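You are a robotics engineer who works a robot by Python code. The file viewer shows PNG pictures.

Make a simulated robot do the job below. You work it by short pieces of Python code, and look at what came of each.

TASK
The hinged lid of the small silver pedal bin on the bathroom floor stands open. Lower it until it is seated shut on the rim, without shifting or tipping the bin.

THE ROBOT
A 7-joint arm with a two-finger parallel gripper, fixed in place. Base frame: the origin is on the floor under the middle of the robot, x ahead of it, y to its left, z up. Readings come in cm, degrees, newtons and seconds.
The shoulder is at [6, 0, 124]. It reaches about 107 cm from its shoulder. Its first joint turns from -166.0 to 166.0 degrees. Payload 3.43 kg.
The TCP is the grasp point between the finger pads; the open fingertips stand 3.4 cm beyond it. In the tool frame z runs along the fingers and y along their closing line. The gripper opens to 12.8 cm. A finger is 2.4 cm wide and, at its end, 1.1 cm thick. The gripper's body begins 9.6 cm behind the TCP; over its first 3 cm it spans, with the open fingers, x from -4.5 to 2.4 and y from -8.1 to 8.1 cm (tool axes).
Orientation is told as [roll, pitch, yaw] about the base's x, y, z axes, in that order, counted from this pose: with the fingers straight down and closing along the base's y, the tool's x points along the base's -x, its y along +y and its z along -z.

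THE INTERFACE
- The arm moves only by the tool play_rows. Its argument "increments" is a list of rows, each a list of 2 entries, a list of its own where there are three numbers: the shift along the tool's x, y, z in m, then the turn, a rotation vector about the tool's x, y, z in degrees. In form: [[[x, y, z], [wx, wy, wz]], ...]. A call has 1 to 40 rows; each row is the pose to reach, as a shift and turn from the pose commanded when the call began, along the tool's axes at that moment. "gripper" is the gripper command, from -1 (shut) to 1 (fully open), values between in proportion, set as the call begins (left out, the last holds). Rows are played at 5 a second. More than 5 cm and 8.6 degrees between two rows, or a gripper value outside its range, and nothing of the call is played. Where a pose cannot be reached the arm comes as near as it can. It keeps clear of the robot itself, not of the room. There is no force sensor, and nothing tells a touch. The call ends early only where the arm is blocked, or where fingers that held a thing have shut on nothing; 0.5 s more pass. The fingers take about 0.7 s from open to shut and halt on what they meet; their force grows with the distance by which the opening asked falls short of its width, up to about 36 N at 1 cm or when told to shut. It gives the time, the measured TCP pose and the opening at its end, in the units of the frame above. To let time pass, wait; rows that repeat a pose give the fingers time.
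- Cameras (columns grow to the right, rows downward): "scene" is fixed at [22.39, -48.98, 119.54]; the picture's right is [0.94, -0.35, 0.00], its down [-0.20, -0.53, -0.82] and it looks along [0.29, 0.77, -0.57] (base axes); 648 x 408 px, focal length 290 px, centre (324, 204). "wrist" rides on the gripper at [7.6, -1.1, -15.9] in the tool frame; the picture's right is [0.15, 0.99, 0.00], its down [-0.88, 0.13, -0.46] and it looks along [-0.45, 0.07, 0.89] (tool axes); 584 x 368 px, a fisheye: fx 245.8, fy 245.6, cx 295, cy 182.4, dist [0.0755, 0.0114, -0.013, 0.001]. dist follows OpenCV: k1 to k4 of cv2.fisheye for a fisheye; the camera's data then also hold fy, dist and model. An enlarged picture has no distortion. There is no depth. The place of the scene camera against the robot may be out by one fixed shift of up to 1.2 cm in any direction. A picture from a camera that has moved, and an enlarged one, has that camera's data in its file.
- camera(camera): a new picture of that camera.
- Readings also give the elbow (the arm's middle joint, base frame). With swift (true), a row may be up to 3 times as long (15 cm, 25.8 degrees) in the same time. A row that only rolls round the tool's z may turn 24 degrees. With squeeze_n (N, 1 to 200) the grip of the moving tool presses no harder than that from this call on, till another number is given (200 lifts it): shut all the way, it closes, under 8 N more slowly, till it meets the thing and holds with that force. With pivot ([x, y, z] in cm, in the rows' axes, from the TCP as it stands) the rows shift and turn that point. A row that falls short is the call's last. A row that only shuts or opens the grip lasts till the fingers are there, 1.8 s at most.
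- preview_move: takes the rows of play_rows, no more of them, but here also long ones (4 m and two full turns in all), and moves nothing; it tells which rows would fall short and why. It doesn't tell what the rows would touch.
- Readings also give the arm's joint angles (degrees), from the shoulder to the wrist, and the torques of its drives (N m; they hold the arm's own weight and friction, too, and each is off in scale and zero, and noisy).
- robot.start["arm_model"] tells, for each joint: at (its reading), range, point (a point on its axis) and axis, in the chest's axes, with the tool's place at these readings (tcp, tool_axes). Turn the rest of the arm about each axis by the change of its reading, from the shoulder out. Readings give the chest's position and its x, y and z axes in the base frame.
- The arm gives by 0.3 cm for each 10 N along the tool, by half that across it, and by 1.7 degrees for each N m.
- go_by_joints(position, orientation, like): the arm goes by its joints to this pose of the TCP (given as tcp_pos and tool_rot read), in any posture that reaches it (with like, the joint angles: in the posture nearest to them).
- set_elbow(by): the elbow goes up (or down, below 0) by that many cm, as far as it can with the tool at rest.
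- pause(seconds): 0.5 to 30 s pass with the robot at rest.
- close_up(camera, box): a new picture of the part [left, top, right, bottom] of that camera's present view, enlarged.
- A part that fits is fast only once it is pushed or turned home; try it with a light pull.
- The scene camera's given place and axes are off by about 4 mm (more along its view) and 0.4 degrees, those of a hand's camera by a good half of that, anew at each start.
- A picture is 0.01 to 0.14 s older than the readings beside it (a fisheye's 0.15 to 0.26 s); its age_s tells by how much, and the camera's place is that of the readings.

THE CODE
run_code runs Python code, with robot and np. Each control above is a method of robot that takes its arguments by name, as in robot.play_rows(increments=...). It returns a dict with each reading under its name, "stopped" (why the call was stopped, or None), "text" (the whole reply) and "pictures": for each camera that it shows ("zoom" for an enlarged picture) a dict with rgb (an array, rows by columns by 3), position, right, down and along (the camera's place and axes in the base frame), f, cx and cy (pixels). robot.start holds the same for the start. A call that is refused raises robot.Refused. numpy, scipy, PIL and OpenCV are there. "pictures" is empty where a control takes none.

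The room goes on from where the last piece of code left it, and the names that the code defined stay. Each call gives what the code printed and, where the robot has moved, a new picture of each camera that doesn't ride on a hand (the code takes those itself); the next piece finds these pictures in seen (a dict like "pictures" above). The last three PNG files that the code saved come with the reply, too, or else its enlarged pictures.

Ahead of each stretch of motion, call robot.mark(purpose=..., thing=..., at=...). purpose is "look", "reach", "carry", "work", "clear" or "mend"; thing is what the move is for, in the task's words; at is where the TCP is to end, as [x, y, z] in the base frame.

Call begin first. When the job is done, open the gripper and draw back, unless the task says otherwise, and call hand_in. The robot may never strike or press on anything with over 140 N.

Request:
begin()

```text
The code runs in /workdir/runs/start0.
clock: 0.0
tcp_pos: [57.4, -23.33, 80.59]
tool_rot: [0.0, 0.0, 0.0]
gripper_width: 12.81
joint angles: [-23.5, 75.9, 101.4, 99.6, -74.0, -81.5, -78.6]
joint torques: [-0.23, 19.64, -10.73, 3.12, -0.39, 0.0, 0.18]
elbow: [45.88, 13.07, 112.27]
chest position: [6.11, 0.01, 123.92]
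chest axes: [[1.0, 0.0, 0.0], [0.0, 1.0, 0.0], [0.0, 0.0, 1.0]]
at 0 s; pictures: scene
```

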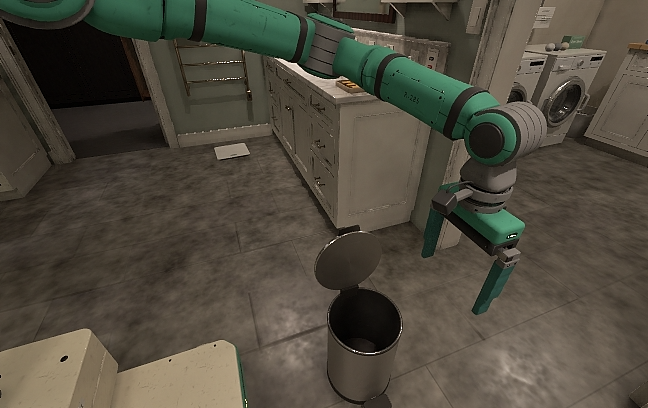

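```python
from PIL import Image
print(robot.start.keys())
print(robot.start["arm_model"])
r=robot.close_up(camera="scene", box=[280,210,440,408])
print(r["text"])
z=r["pictures"]["zoom"]; z0=z
print({k:v for k,v in z.items() if k!='rgb'}, z['rgb'].shape)
Image.fromarray(z['rgb']).save("z.png")
r=robot.camera(camera="wrist")
w=r["pictures"]["wrist"]; w0=w
print({k:v for k,v in w.items() if k!='rgb'})
Image.fromarray(w['rgb']).resize((1168,736),Image.LANCZOS).save("w.png")
s0=robot.start['pictures']['scene']
print({k:v for k,v in s0.items() if k!='rgb'})
```

```text
dict_keys(['stopped', 'text', 'clock', 'tcp_pos', 'tool_rot', 'gripper_width', 'joint angles', 'joint torques', 'elbow', 'chest position', 'chest axes', 'pictures', 'arm_model'])
{'at': [-23.55, 75.86, 101.36, 99.58, -73.99, -81.51, -78.65], 'range': [[-164.0, 164.0], [-84.0, 124.0], [-147.0, 147.0], [2.0, 147.0], [-164.0, 164.0], [-115.0, 115.0], [-172.0, 172.0]], 'point': [[0.01, 0.0, 10.02], [0.01, 0.0, 0.02], [11.6, 5.05, -3.17], [40.05, 13.11, -11.38], [46.24, 2.08, -14.3], [51.34, -23.33, -18.17], [51.34, -23.33, -25.17]], 'axis': [[0.0, 0.0, -1.0], [0.3995, -0.9167, 0.0], [0.889, 0.3874, -0.2443], [-0.2983, 0.0849, -0.9507], [0.1947, -0.9697, -0.1477], [-0.9804, -0.1969, 0.0], [0.0, 0.0, -1.0]], 'slides': [False, False, False, False, False, False, False], 'tcp': [51.34, -23.33, -43.27], 'tool_axes': [[-1.0, -0.0001, 0.0], [-0.0001, 1.0, 0.0], [0.0, 0.0, -1.0]]}
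2.06 times; it has an f, cx and cy of its own
{'position': array([ 22.39, -48.98, 119.54]), 'right': array([ 0.936, -0.352,  0.   ]), 'down': array([-0.201 , -0.5345, -0.8209]), 'along': array([ 0.2889,  0.7684, -0.571 ]), 'f': 598.0, 'cx': 249.8, 'cy': -12.4, 'age_s': 0.049} (408, 648, 3)
{'position': array([ 49.73, -24.37,  96.61]), 'right': array([-1.467e-01,  9.892e-01,  1.000e-04]), 'down': array([0.8806, 0.1306, 0.4554]), 'along': array([ 0.4505,  0.0669, -0.8903]), 'f': 245.8, 'cx': 295.0, 'cy': 182.4, 'fy': 245.6, 'dist': array([ 0.0755,  0.0114, -0.013 ,  0.001 ]), 'model': 'fisheye', 'age_s': 0.228}
{'position': array([ 22.39, -48.98, 119.54]), 'right': array([ 0.936, -0.352,  0.   ]), 'down': array([-0.201 , -0.5345, -0.8209]), 'along': array([ 0.2889,  0.7684, -0.571 ]), 'f': 290.2, 'cx': 324.0, 'cy': 204.0, 'age_s': 0.049}
at 0 s; pictures: z.png, w.png
```

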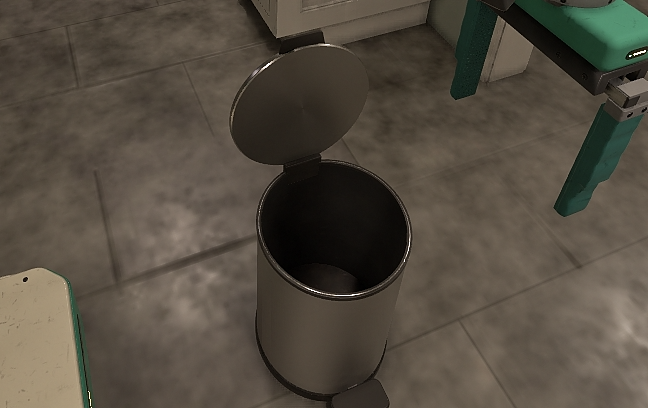

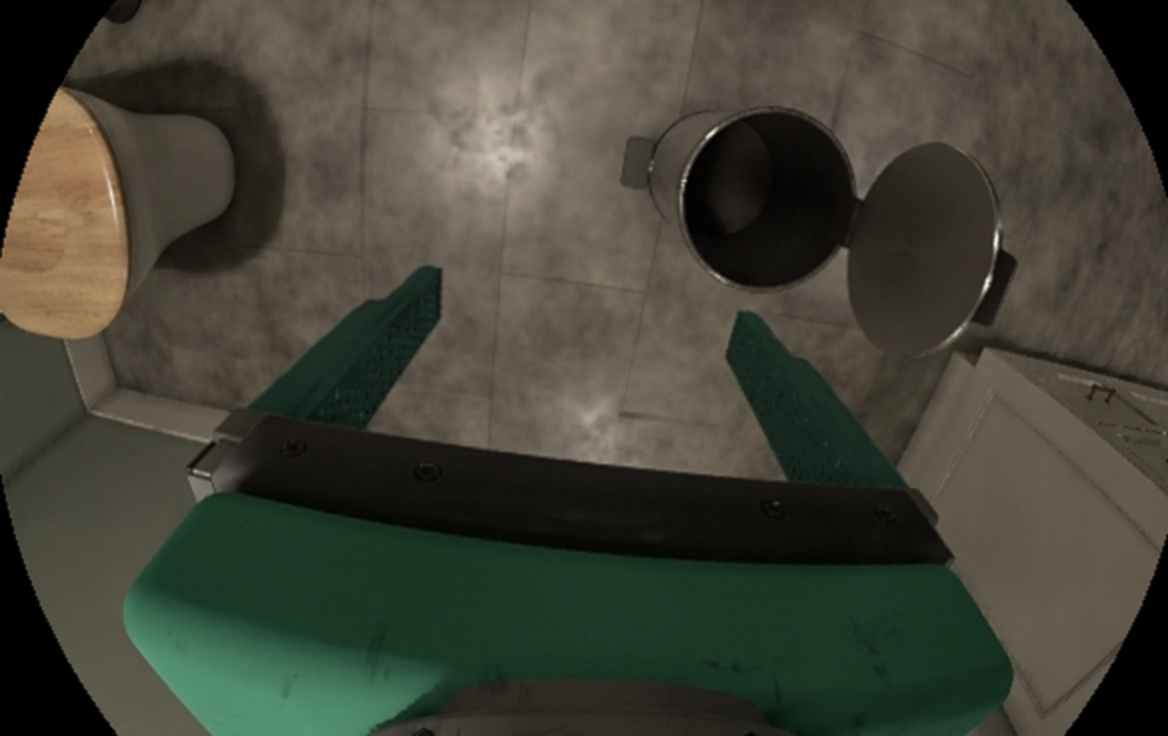

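```python
def cu(cam, box, name, up=2, gam=0.7):
    r=robot.close_up(camera=cam, box=box)
    z=r["pictures"]["zoom"]
    print(r["text"], {k:v for k,v in z.items() if k!='rgb'}, z['rgb'].shape)
    im=(255*(z['rgb']/255.)**gam).astype(np.uint8)
    Image.fromarray(im).resize((im.shape[1]*up,im.shape[0]*up),Image.LANCZOS).save(name)
    return z
z1=cu("scene",[295,218,415,298],"a.png")
z2=cu("scene",[305,280,425,360],"b.png")
z3=cu("wrist",[300,40,530,190],"c.png")
```

```text
5.10 times; it has an f, cx and cy of its own {'position': array([ 22.39, -48.98, 119.54]), 'right': array([ 0.936, -0.352,  0.   ]), 'down': array([-0.201 , -0.5345, -0.8209]), 'along': array([ 0.2889,  0.7684, -0.571 ]), 'f': 1480.1, 'cx': 165.9, 'cy': -71.4, 'age_s': 0.049} (408, 648, 3)
5.10 times; it has an f, cx and cy of its own {'position': array([ 22.39, -48.98, 119.54]), 'right': array([ 0.936, -0.352,  0.   ]), 'down': array([-0.201 , -0.5345, -0.8209]), 'along': array([ 0.2889,  0.7684, -0.571 ]), 'f': 1480.1, 'cx': 114.9, 'cy': -387.6, 'age_s': 0.049} (408, 648, 3)
1.67 times; it has an f, cx and cy of its own {'position': array([ 49.73, -24.37,  96.61]), 'right': array([-1.467e-01,  9.892e-01,  1.000e-04]), 'down': array([0.8806, 0.1306, 0.4554]), 'along': array([ 0.4505,  0.0669, -0.8903]), 'f': 410.5, 'cx': -8.6, 'cy': 463.1, 'age_s': 0.228} (584, 584, 3)
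at 0 s; pictures: a.png, b.png, c.png
```

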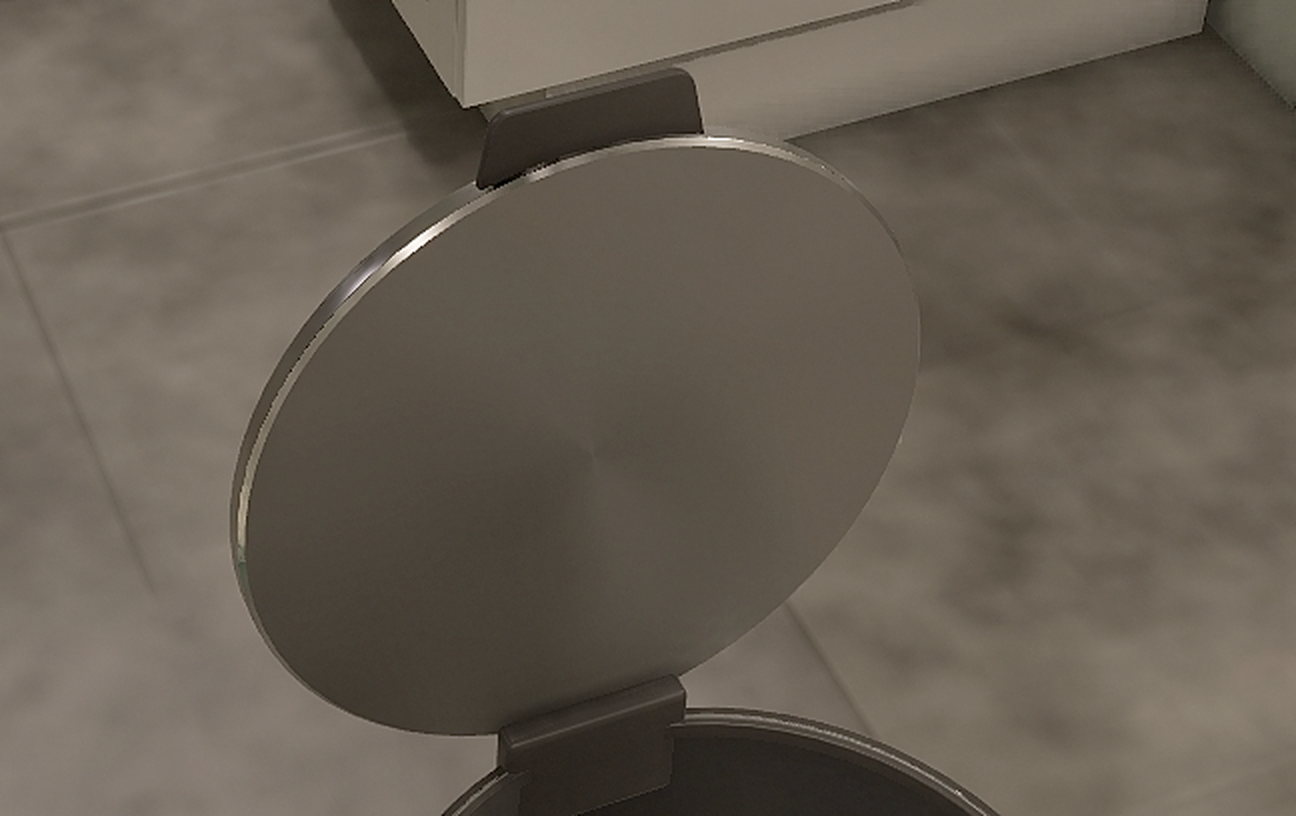

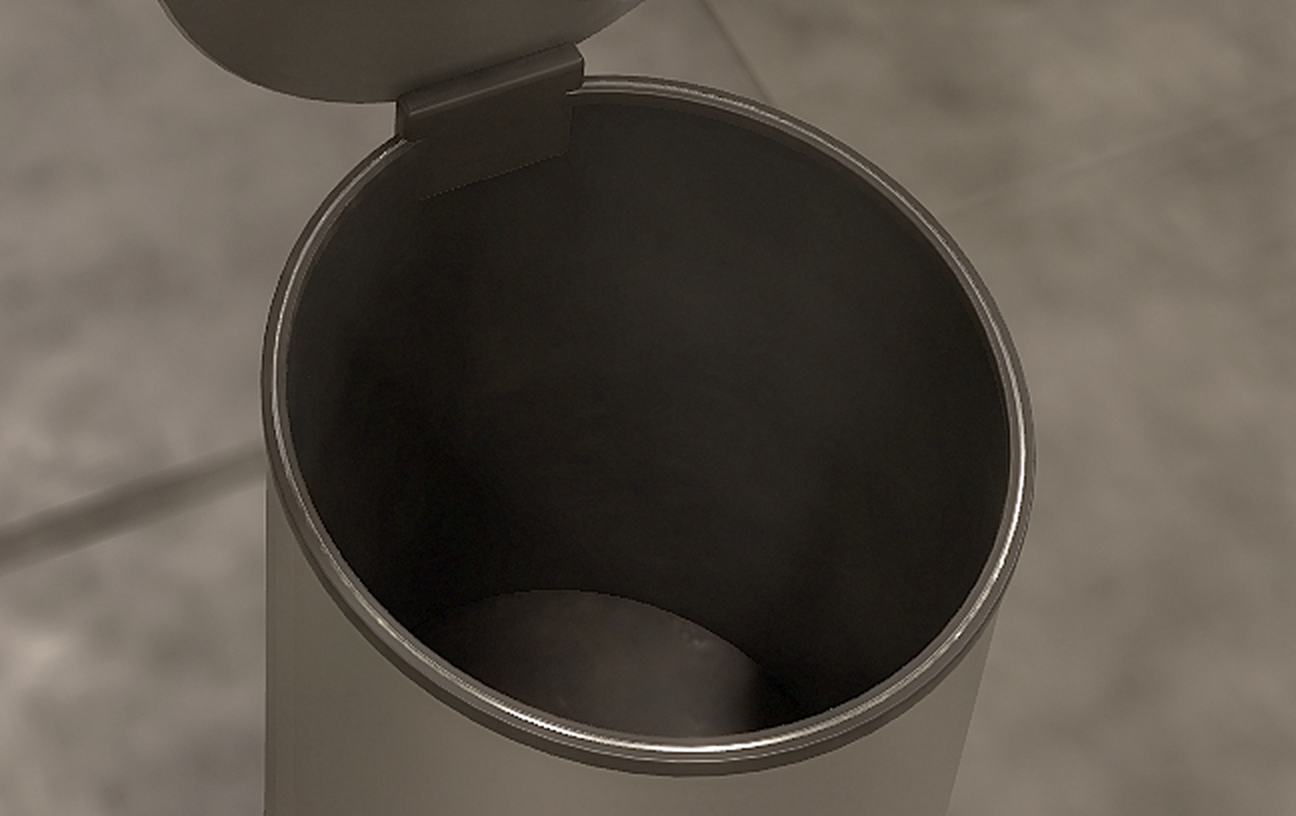

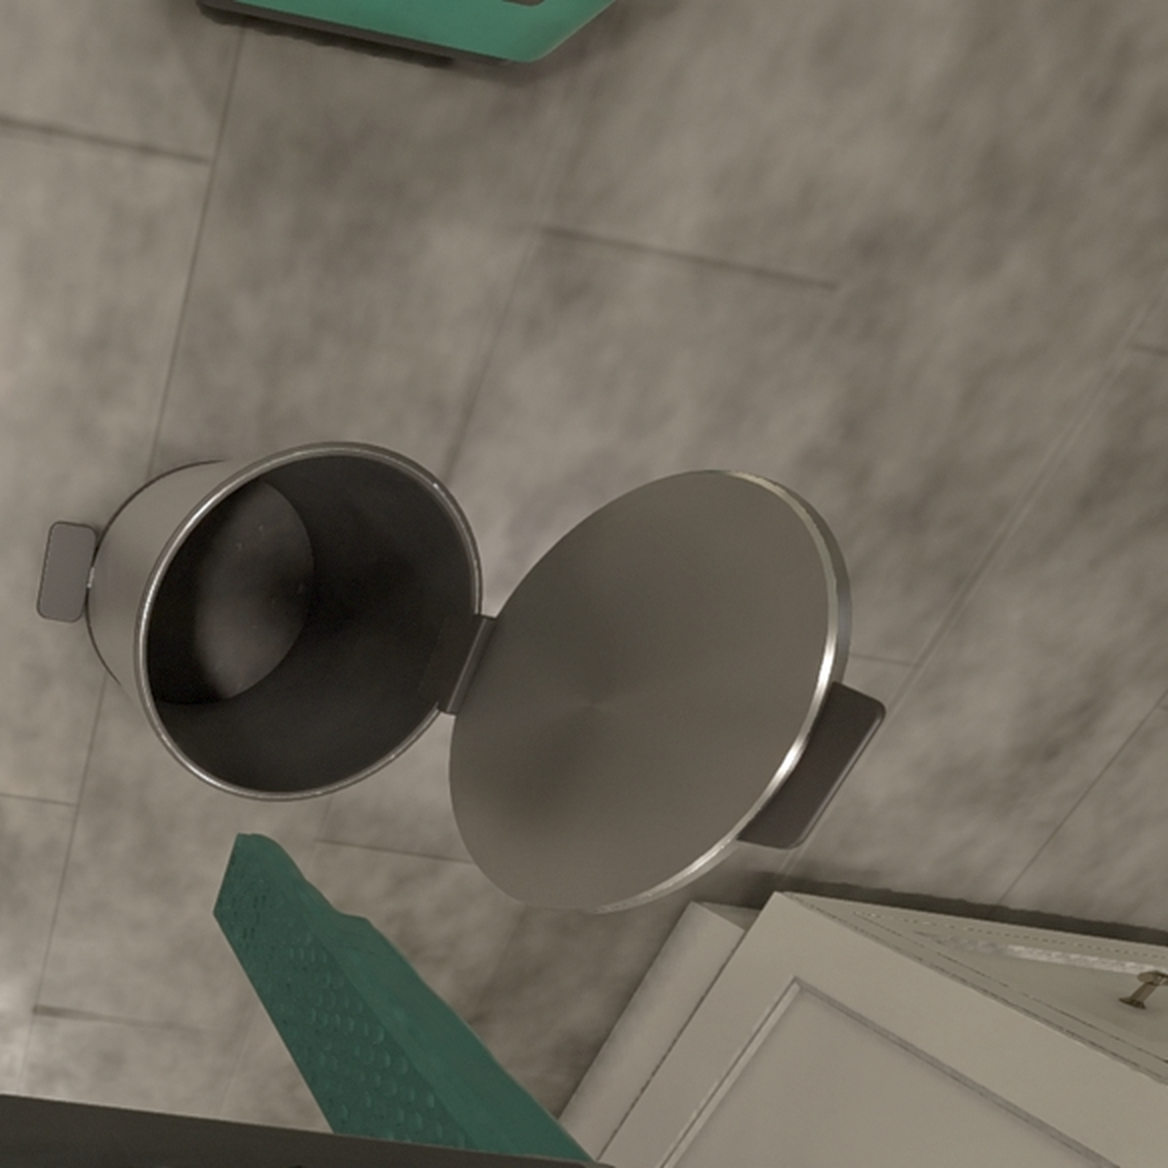

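```python
from scipy.optimize import least_squares
from scipy.spatial.transform import Rotation as Rot
np.set_printoptions(precision=2,suppress=True)
def ray(c,U,V,up=2):
    u,v=U/up,V/up
    d=np.array(c['along'])+np.array(c['right'])*(u-c['cx'])/c['f']+np.array(c['down'])*(v-c['cy'])/c['f']
    return np.array(c['position']),d/np.linalg.norm(d)
def proj(c,P,up=2):
    d=np.atleast_2d(P)-c['position']; zz=d@c['along']
    return np.stack([(d@c['right'])/zz*c['f']+c['cx'],(d@c['down'])/zz*c['f']+c['cy']],-1)*up
def tri(*rs):
    A=sum(np.eye(3)-np.outer(d,d) for p,d in rs); b=sum((np.eye(3)-np.outer(d,d))@p for p,d in rs)
    X=np.linalg.solve(A,b)
    return X,[round(float(np.linalg.norm(np.cross(X-p,d))),2) for p,d in rs]
def onz(r,z): p,d=r; return p+d*(z-p[2])/d[2]
for n,a,b in [("lidc",(594,456),(594,706)),("tabL base",(478,187),(833,683)),("tabR base",(703,133),(739,839)),("tabL top",(492,113),(890,705)),("tabR top",(692,64),(797,853)),("hingeL",(500,727),(497,618)),("hingeR",(677,674),(455,715))]:
    print(n,tri(ray(z1,*a),ray(z3,*b)))
rim2=[(272,380),(285,300),(325,215),(380,155),(640,86),(750,108),(850,160),(950,255),(1005,360),(1022,470),(1000,570),(940,655),(840,720),(700,750),(560,728),(450,668),(350,575),(295,480)]
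rim3=[(143,620),(160,560),(215,493),(280,456),(340,447),(400,462),(450,503),(477,570),(410,738),(350,780),(280,795),(210,778),(165,735),(143,680)]
def res(x):
    o=[]
    for c,pts in((z2,rim2),(z3,rim3)):
        for p in pts:
            P=onz(ray(c,*p),x[2]); o.append(np.hypot(P[0]-x[0],P[1]-x[1])-x[3])
    return o
s=least_squares(res,[50,0,35,11]); print(s.x, np.array(s.fun))
lid1=[(247,540),(262,450),(320,340),(420,250),(530,184),(620,154),(720,150),(820,175),(890,245),(918,340),(900,445),(850,535),(780,608),(700,665),(470,735),(380,725),(300,682),(258,615)]
lid3=[(500,612),(560,540),(640,487),(720,472),(780,498),(820,570),(826,650),(795,742),(740,820),(670,880),(590,908),(520,895),(470,845),(449,770)]
def lidres(x):
    C=x[:3]; n=np.array([np.sin(x[3])*np.cos(x[4]),-np.cos(x[3])*np.cos(x[4]),np.sin(x[4])]);o=[]
    for c,pts in((z1,lid1),(z3,lid3)):
        for p in pts:
            p0,d=ray(c,*p); P=p0+d*((C-p0)@n)/(d@n); o.append(np.linalg.norm(P-C)-x[5])
    return o
s=least_squares(lidres,[50,10,50,0,0.2,11]); print(s.x,np.degrees(s.x[3:5]), np.array(s.fun))
```

```text
lidc (array([54.88, 12.92, 47.24]), [0.15, 0.15])
tabL base (array([51.13, 14.57, 58.68]), [0.01, 0.01])
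tabR base (array([58.58, 14.06, 59.11]), [0.06, 0.06])
tabL top (array([51.5 , 14.56, 61.55]), [0.01, 0.01])
tabR top (array([58.23, 14.49, 61.65]), [0.04, 0.04])
hingeL (array([51.35, 11.7 , 36.37]), [0.11, 0.11])
hingeR (array([58.09, 11.55, 36.4 ]), [0.07, 0.07])
[54.62 -0.59 35.18 11.76] [ 0.03 -0.06 -0.05  0.   -0.11  0.   -0.03  0.01  0.06  0.17  0.24  0.23
  0.18  0.18  0.1  -0.14 -0.17 -0.1  -0.21  0.04 -0.01 -0.01 -0.02 -0.02
  0.11  0.28  0.04  0.05 -0.1  -0.17 -0.28 -0.25]
[54.83 12.85 47.22 -0.01  0.07 12.16] [-0.39  4.19] [-0.11 -0.07  0.04 -0.18 -0.07  0.02 -0.07  0.04 -0.04  0.08  0.25  0.32
  0.22  0.13  0.09  0.16  0.17  0.01 -0.29 -0.15  0.03  0.11  0.01 -0.09
  0.09  0.09  0.06  0.16  0.07 -0.27 -0.53 -0.27]
at 0 s; pictures: none, as the robot has not moved
```

```python
print("vanity corner",tri(ray(z1,464,106),ray(z3,778,891)))
R0=np.diag([-1.,1,-1])
def Rtool(rpy): return Rot.from_euler('xyz',rpy,degrees=True).as_matrix()@R0
def rpy(R): return Rot.from_matrix(R@R0.T).as_euler('xyz',degrees=True)
def Rg(tilt,yaw): return Rot.from_euler('x',-tilt,degrees=True).as_matrix()@Rtool([0,0,yaw])
def rows(p0,Rc,poses):
    return [[list(map(float,Rc.T@(p-p0)/100)),list(map(float,Rot.from_matrix(Rc.T@R).as_rotvec(degrees=True)))] for p,R in poses]
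pc=np.array(robot.start['tcp_pos']); Rc=Rtool(robot.start['tool_rot'])
H=np.array([54.8,11.7,35.5])
for yaw in (90,-90):
  for t0 in (55,45):
    poses=[]
    for i,th in enumerate(np.linspace(96,1,8)):
        t=t0+(-3-t0)*i/7
        R=Rg(t,yaw); g=H+25.3*np.array([0,-np.cos(np.radians(th)),np.sin(np.radians(th))])
        p=g-1.7*R[:,2]
        if i==0: poses.append((p+[0,-2,8],R)); print(R[:,2],R[:,0])
        poses.append((p,R))
    r=robot.preview_move(increments=rows(pc,Rc,poses)); print(yaw,t0,r['text'])
```

```text
vanity corner (array([74.36, 68.31, 13.69]), [0.16, 0.16])
[ 0.   -0.82 -0.57] [-0.   -0.57  0.82]
90 55 every row is in reach
[ 0.   -0.71 -0.71] [-0.   -0.71  0.71]
90 45 every row is in reach
[ 0.   -0.82 -0.57] [-0.    0.57 -0.82]
-90 55 every row is in reach
[ 0.   -0.71 -0.71] [-0.    0.71 -0.71]
-90 45 every row is in reach
at 0 s; pictures: scene
```

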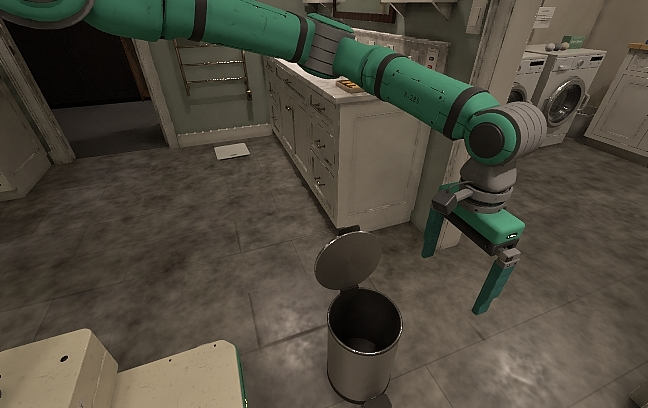

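```python
am=robot.start['arm_model']; chest=np.array(robot.start['chest position'])
def fk(q):
    R=np.eye(3); t=np.zeros(3); pts=[];axs=[]
    for i in range(7):
        p=np.array(am['point'][i]); a=np.array(am['axis'][i]); a=a/np.linalg.norm(a)
        pts.append(R@p+t+chest); axs.append(R@a)
        Ri=Rot.from_rotvec(a*np.radians(q[i]-am['at'][i])).as_matrix()
        t=R@(p-Ri@p)+t; R=R@Ri
    return R@np.array(am['tcp'])+t+chest, R@np.array(am['tool_axes']).T, np.array(pts), np.array(axs)
def ik(q,p,R):
    q=np.array(q,float)
    for _ in range(60):
        pp,RR,pts,axs=fk(q)
        e=np.r_[(p-pp)/100,Rot.from_matrix(R@RR.T).as_rotvec()*0.3]
        J=np.vstack([np.cross(axs,pp-pts).T/100,axs.T*0.3])
        q+=np.degrees(J.T@np.linalg.solve(J@J.T+1e-5*np.eye(6),e))*0.7
    return q
def slerp(Ra,Rb,s): return Ra@Rot.from_rotvec(Rot.from_matrix(Ra.T@Rb).as_rotvec()*s).as_matrix()
for yaw in (90,-90):
    t0=50
    q=np.array(am['at']); print(yaw)
    R=Rg(t0,yaw); p=np.array([54.8,13,70])
    for k,s in enumerate(np.linspace(0,1,21)):
        q=ik(q,pc+(p-pc)*s,slerp(Rc,R,s))
        if k%4==0: print(q.round(0),fk(q)[2][3].round(0),fk(q)[2][5].round(0))
    print()
    for i,th in enumerate(np.linspace(96,1,8)):
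        t=t0+(-3-t0)*i/7
        R=Rg(t,yaw); g=H+25.3*np.array([0,-np.cos(np.radians(th)),np.sin(np.radians(th))])
        q=ik(q,g-1.7*R[:,2],R); print(q.round(0),fk(q)[2][3].round(0),fk(q)[2][5].round(0))
```

```text
90
[-24.  76. 101. 100. -74. -81. -79.] [ 46.  13. 113.] [ 57. -23. 106.]
[-37.  71. 101. 100. -79. -78. -82.] [ 41.  21. 109.] [ 60. -12. 103.]
[-50.  66. 101.  99. -85. -76. -83.] [ 35.  27. 105.] [ 61.  -1. 100.]
[-61.  61. 100.  94. -92. -75. -82.] [ 28.  31. 102.] [60. 11. 96.]
[-71.  57.  99.  86. -99. -75. -82.] [ 22.  33. 100.] [58. 22. 91.]
[ -77.   53.   97.   76. -107.  -77.  -83.] [18. 33. 98.] [55. 32. 86.]

[ -71.   50.   96.   59. -108.  -77.  -70.] [21. 30. 95.] [55. 35. 78.]
[-73.  50. 102.  74. -98. -68. -85.] [19. 30. 95.] [55. 26. 80.]
[-70.  51. 107.  82. -88. -61. -99.] [21. 30. 96.] [55. 18. 81.]
[ -64.   51.  111.   85.  -77.  -57. -114.] [24. 28. 95.] [55. 10. 80.]
[ -55.   49.  112.   82.  -66.  -56. -126.] [28. 24. 94.] [55.  2. 78.]
[ -44.   46.  111.   75.  -58.  -56. -134.] [30. 18. 93.] [55. -5. 74.]
[ -31.   43.  108.   62.  -53.  -54. -139.] [33. 12. 91.] [ 55. -11.  69.]
[ -13.   40.  102.   41.  -55.  -50. -138.] [34.  2. 90.] [ 55. -15.  63.]
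-90
[-24.  76. 101. 100. -74. -81. -79.] [ 46.  13. 113.] [ 57. -23. 106.]
[-39.  75. 108. 110. -65. -69. -60.] [ 41.  23. 112.] [ 54. -12. 103.]
[-54.  75. 114. 114. -64. -53. -33.] [ 34.  31. 111.] [ 52.  -1. 100.]
[-65.  77. 120. 108. -82. -37.  10.] [ 27.  36. 112.] [51. 11. 96.]
[ -74.   69.  116.   96. -107.  -47.   63.] [ 20.  37. 107.] [52. 22. 91.]
[ -75.   62.  108.   76. -119.  -68.  101.] [ 20.  35. 102.] [55. 32. 86.]

[ -69.   56.  107.   59. -120.  -71.  113.] [22. 32. 98.] [55. 35. 78.]
[ -70.   59.  113.   74. -112.  -59.   98.] [ 22.  33. 100.] [55. 26. 80.]
[ -65.   61.  119.   82. -102.  -49.   82.] [ 25.  32. 101.] [55. 18. 81.]
[-56.  63. 123.  85. -91. -42.  64.] [ 30.  29. 102.] [55. 10. 80.]
[-46.  62. 126.  82. -79. -39.  47.] [ 34.  24. 102.] [55.  2. 78.]
[-35.  59. 127.  75. -71. -41.  37.] [37. 18. 99.] [55. -5. 74.]
[-24.  54. 125.  62. -69. -43.  33.] [38. 11. 96.] [ 55. -11.  69.]
[ -9.  47. 120.  41. -72. -43.  37.] [37.  1. 93.] [ 55. -15.  63.]
at 0 s; pictures: none, as the robot has not moved
```

```python
def ease(n): s=np.arange(1,n+1)/n; return 3*s**2-2*s**3
def play(poses,**kw):
    global pc,Rc,last
    last=robot.play_rows(increments=rows(pc,Rc,poses),**kw)
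    pc,Rc=poses[-1]; print(last['text']); return last
def line(p,R,n): return [(pc+(np.array(p)-pc)*s,slerp(Rc,R,s)) for s in ease(n)]
p=np.array([54.8,15.7,68.5]); R=Rg(50,90)
ps=line(p,R,19)
pv=robot.preview_move(increments=rows(pc,Rc,ps))['text']; print(pv)
if 'every row' in pv:
    robot.mark(purpose="reach",thing="lid of the pedal bin",at=p.tolist())
    play(ps); print(rpy(R))
    w1=robot.camera(camera="wrist")["pictures"]["wrist"]
    Image.fromarray(w1['rgb']).resize((1168,736),Image.LANCZOS).save("w.png")
```

```text
every row is in reach
clock: 4.2
tcp_pos: [54.66, 15.65, 68.56]
tool_rot: [-0.2, 50.0, 89.9]
gripper_width: 12.81
joint angles: [-76.3, 53.4, 96.5, 71.0, -107.5, -78.0, -78.5]
joint torques: [0.33, 19.55, -8.57, 6.44, -1.1, -0.12, 0.13]
elbow: [18.08, 32.57, 97.69]
joints allow a turn about the tool's z of: [250.0, -120.0]
chest position: [6.11, 0.02, 123.92]
chest axes: [[1.0, 0.0, 0.0001], [0.0, 1.0, -0.0001], [-0.0001, 0.0001, 1.0]]
[-0. 50. 90.]
at 4 s; pictures: scene, w.png
```

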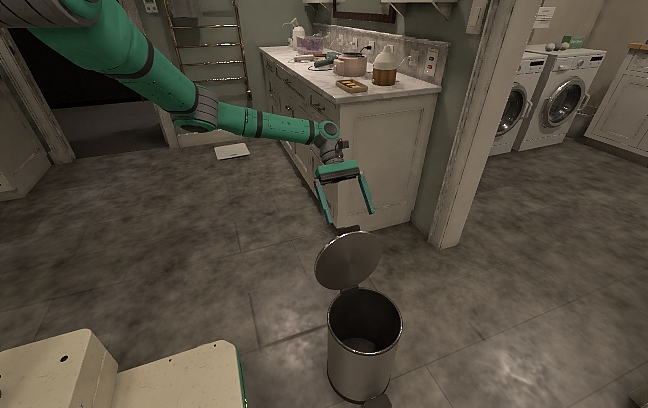

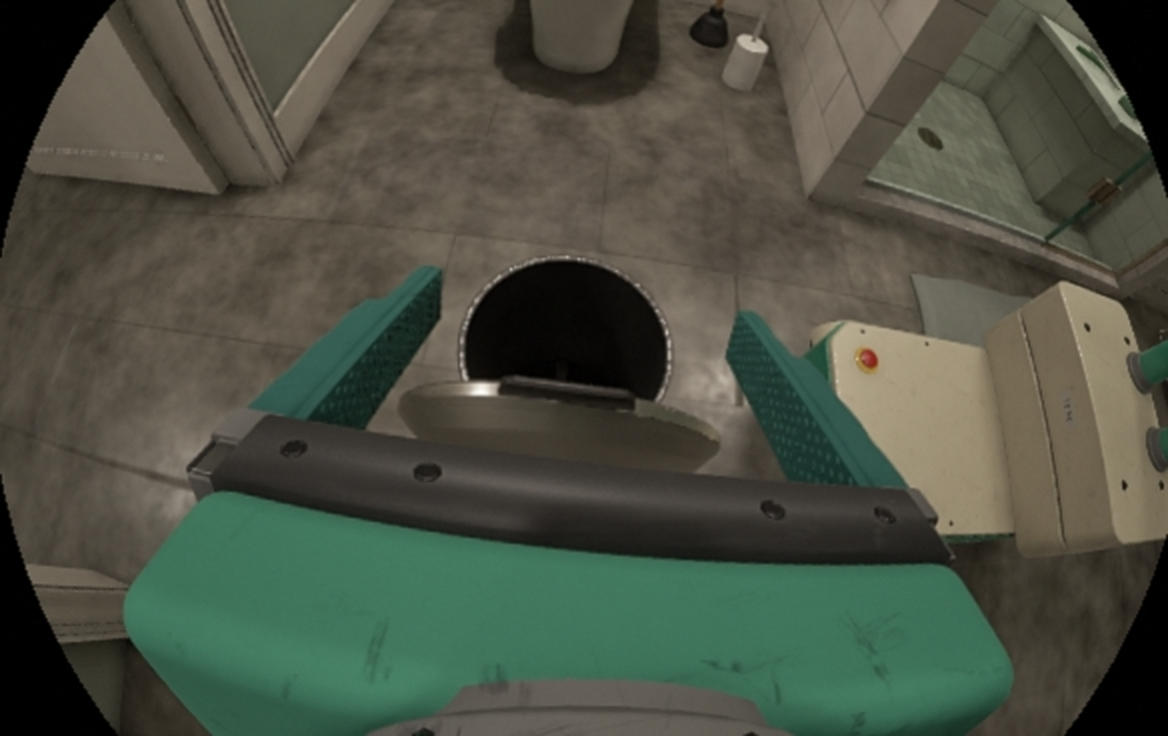

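```python
z4=cu("wrist",[190,115,380,245],"a.png")
z5=cu("wrist",[240,170,330,225],"b.png")
z6=cu("scene",[300,175,400,250],"c.png")
```

```text
2.89 times; it has an f, cx and cy of its own {'position': array([55.85, 22.97, 84.66]), 'right': array([-0.99, -0.1 ,  0.11]), 'down': array([-0.13,  0.92, -0.38]), 'along': array([-0.06, -0.39, -0.92]), 'f': 710.7, 'cx': 325.1, 'cy': 299.5, 'age_s': 0.21} (584, 584, 3)
6.37 times; it has an f, cx and cy of its own {'position': array([55.85, 22.97, 84.66]), 'right': array([-0.99, -0.1 ,  0.11]), 'down': array([-0.13,  0.92, -0.38]), 'along': array([-0.06, -0.39, -0.92]), 'f': 1566.3, 'cx': 357.9, 'cy': 193.3, 'age_s': 0.21} (584, 584, 3)
5.44 times; it has an f, cx and cy of its own {'position': array([ 22.39, -48.98, 119.54]), 'right': array([ 0.94, -0.35,  0.  ]), 'down': array([-0.2 , -0.53, -0.82]), 'along': array([ 0.29,  0.77, -0.57]), 'f': 1578.7, 'cx': 182.6, 'cy': 157.8, 'age_s': 0.031} (408, 648, 3)
at 4 s; pictures: a.png, b.png, c.png
```

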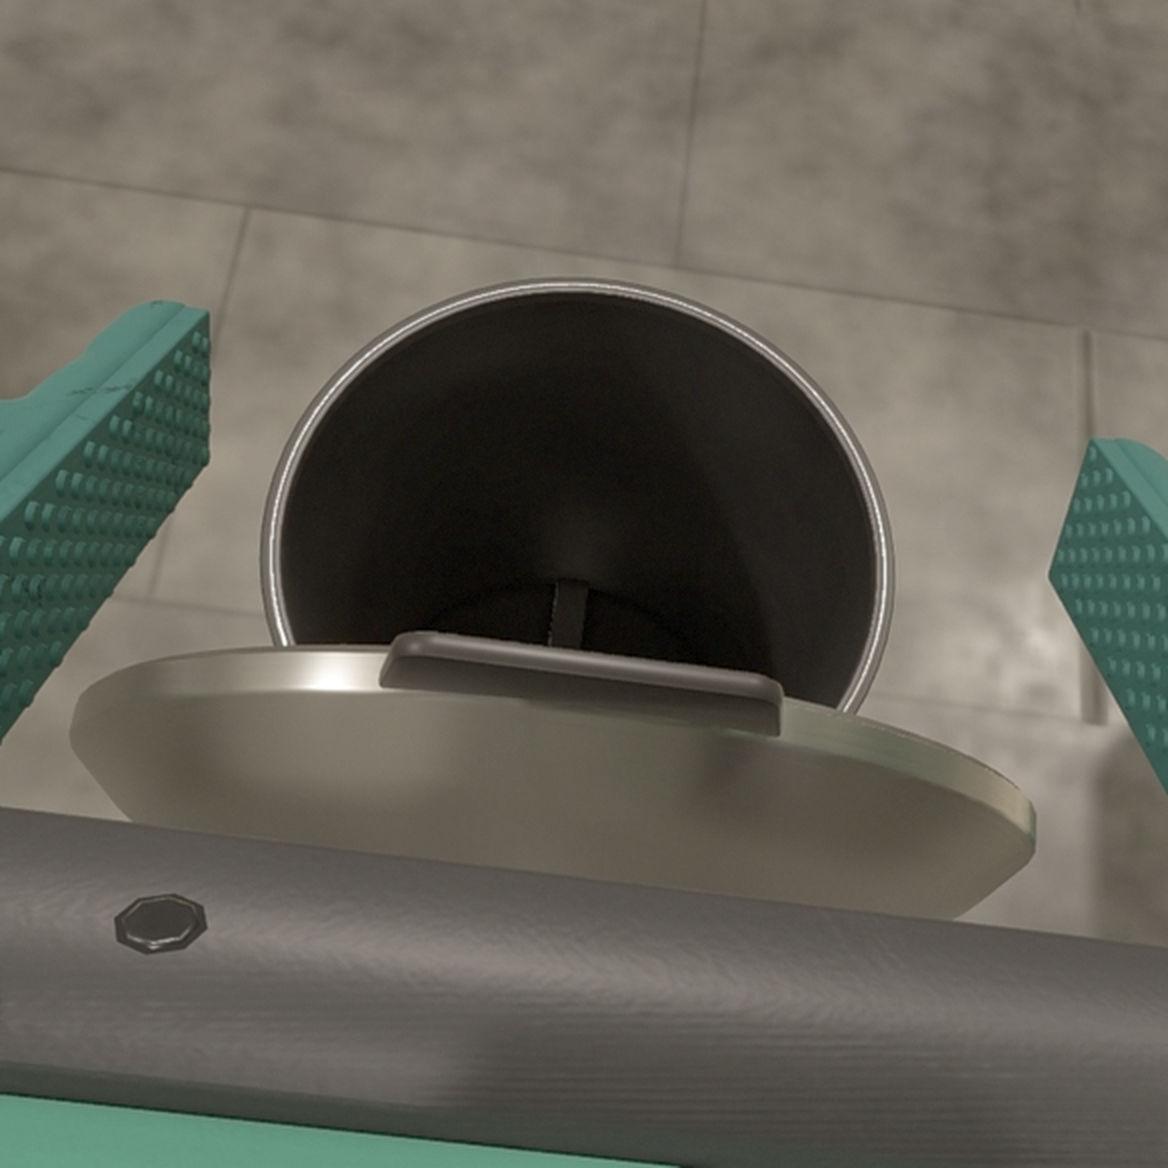

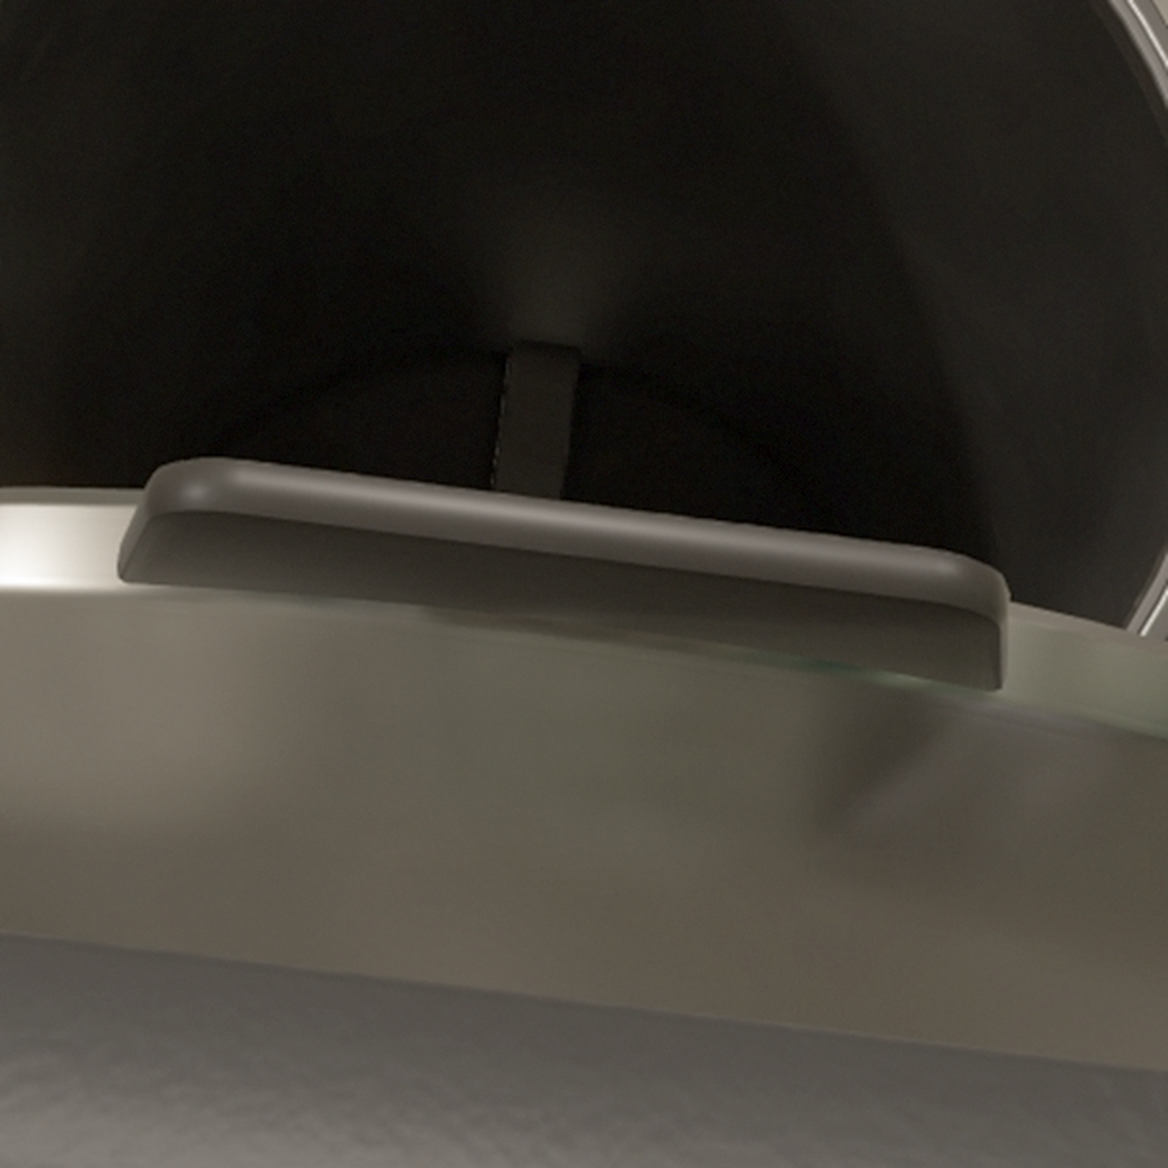

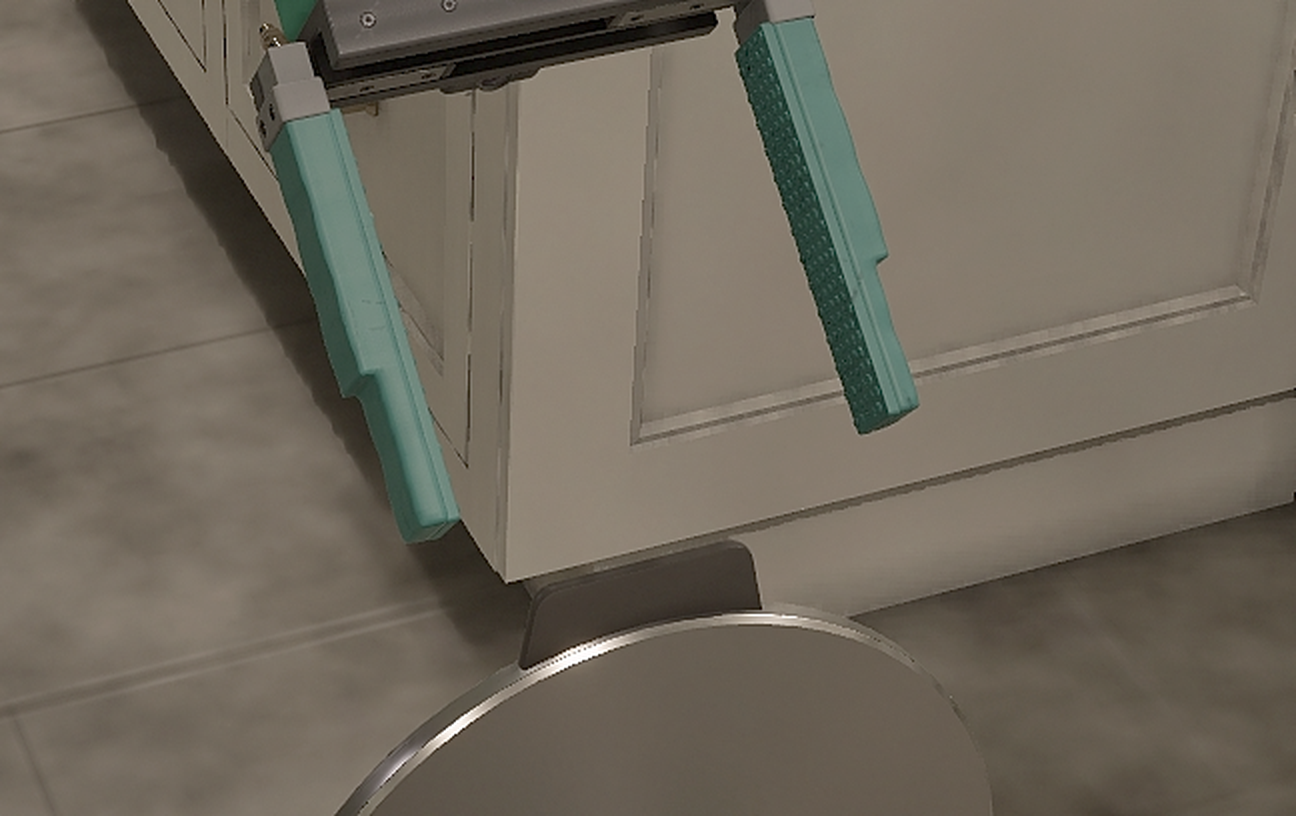

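```python
import cv2
Rm1=Rtool(last['tool_rot']); pm1=np.array(last['tcp_pos']); Rm0=Rtool([0,0,0])
def adj(c,dp,dr):
    M=Rot.from_rotvec(dr,degrees=True).as_matrix(); o=dict(c); o['position']=c['position']+dp
    for k in('right','down','along'): o[k]=M@c[k]
    return o
def cams(x):
    S=lambda c:adj(c,x[0:3],x[3:6]); W=lambda c,Rm:adj(c,Rm@x[6:9],Rm@x[9:12])
    return dict(z0=S(z0),z1=S(z1),z2=S(z2),z6=S(z6),z3=W(z3,Rm0),z4=W(z4,Rm1),z5=W(z5,Rm1))
ang=np.linspace(0,2*np.pi,721)
def model(x):
    cx,cy,zr,rr,psi,th,ly,lz,lr,tw,tl,t0,t1,tube=x[12:]
    Z=Rot.from_euler('z',psi,degrees=True).as_matrix(); ex=Z[:,0]
    er=Z@[0,-np.cos(np.radians(th)),np.sin(np.radians(th))]; en=Z@[0,np.sin(np.radians(th)),np.cos(np.radians(th))]
    L=np.array([cx,cy,zr])+Z@[0,ly,lz]
    return dict(C=np.array([cx,cy,zr]),rr=rr,ex=ex,er=er,en=en,L=L,lr=lr,tw=tw,tl=tl,t0=t0,t1=t1,tube=tube)
x0=np.r_[np.zeros(12),54.62,-0.59,35.0,11.76,-0.5,95,13.5,12.2,12.1,3.7,14.5,0.3,0.9,0.4]
def circ(C,a,b,r,an=ang): return C+r*(np.outer(np.cos(an),a)+np.outer(np.sin(an),b))
def rimsil(m,c,an=ang):
    P=circ(m['C'],[1,0,0],[0,1,0],m['rr'],an); T=np.stack([-np.sin(an),np.cos(an),0*an],1)
    n=np.cross(P-c['position'],T); n/=np.linalg.norm(n,axis=1)[:,None]
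    n*=np.sign(((P-m['C'])*n).sum(1))[:,None]
    return P+m['tube']*n
def overlay(x,names):
    m=model(x); cs=cams(x)
    for n in names:
        c=cs[n]; im=(255*(c['rgb']/255.)**0.6).astype(np.uint8); im=cv2.resize(im,None,fx=2,fy=2,interpolation=cv2.INTER_CUBIC)
        def dots(P,col):
            for u in proj(c,P): 
                if np.abs(u).max()<5000: cv2.circle(im,(int(u[0]),int(u[1])),1,col,-1)
        dots(rimsil(m,c)[::6],(255,0,0)); dots(circ(m['L'],m['ex'],m['er'],m['lr'])[::6],(0,255,0))
        for t in (m['t0'],m['t1']):
            q=[m['L']+m['en']*t+m['ex']*a*m['tw']+m['er']*b for a,b in((-1,11.6),(-1,m['tl']),(1,m['tl']),(1,11.6))]
            for i in range(3): dots(np.linspace(q[i],q[i+1],15),(0,200,255))
        dots([pm1+Rm1@[a,b,3.4] for a in(-1.2,1.2) for b in(-6.4,6.4)],(255,0,255))
        Image.fromarray(im).save(n+".png")
overlay(x0,['z3','z4','z6'])
for n in('z4','z6'): print(proj(cams(x0)[n],[pm1+Rm1@[a,b,3.4] for a in(-1.2,1.2) for b in(-6.4,6.4)]))
```

```text
[[ 214.41  479.4 ]
 [1060.23  594.2 ]
 [ 215.89  321.08]
 [1106.14  448.45]]
[[858.07 422.02]
 [442.48 521.44]
 [889.96 400.2 ]
 [464.76 501.29]]
at 4 s; pictures: z3.png, z4.png, z6.png
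```

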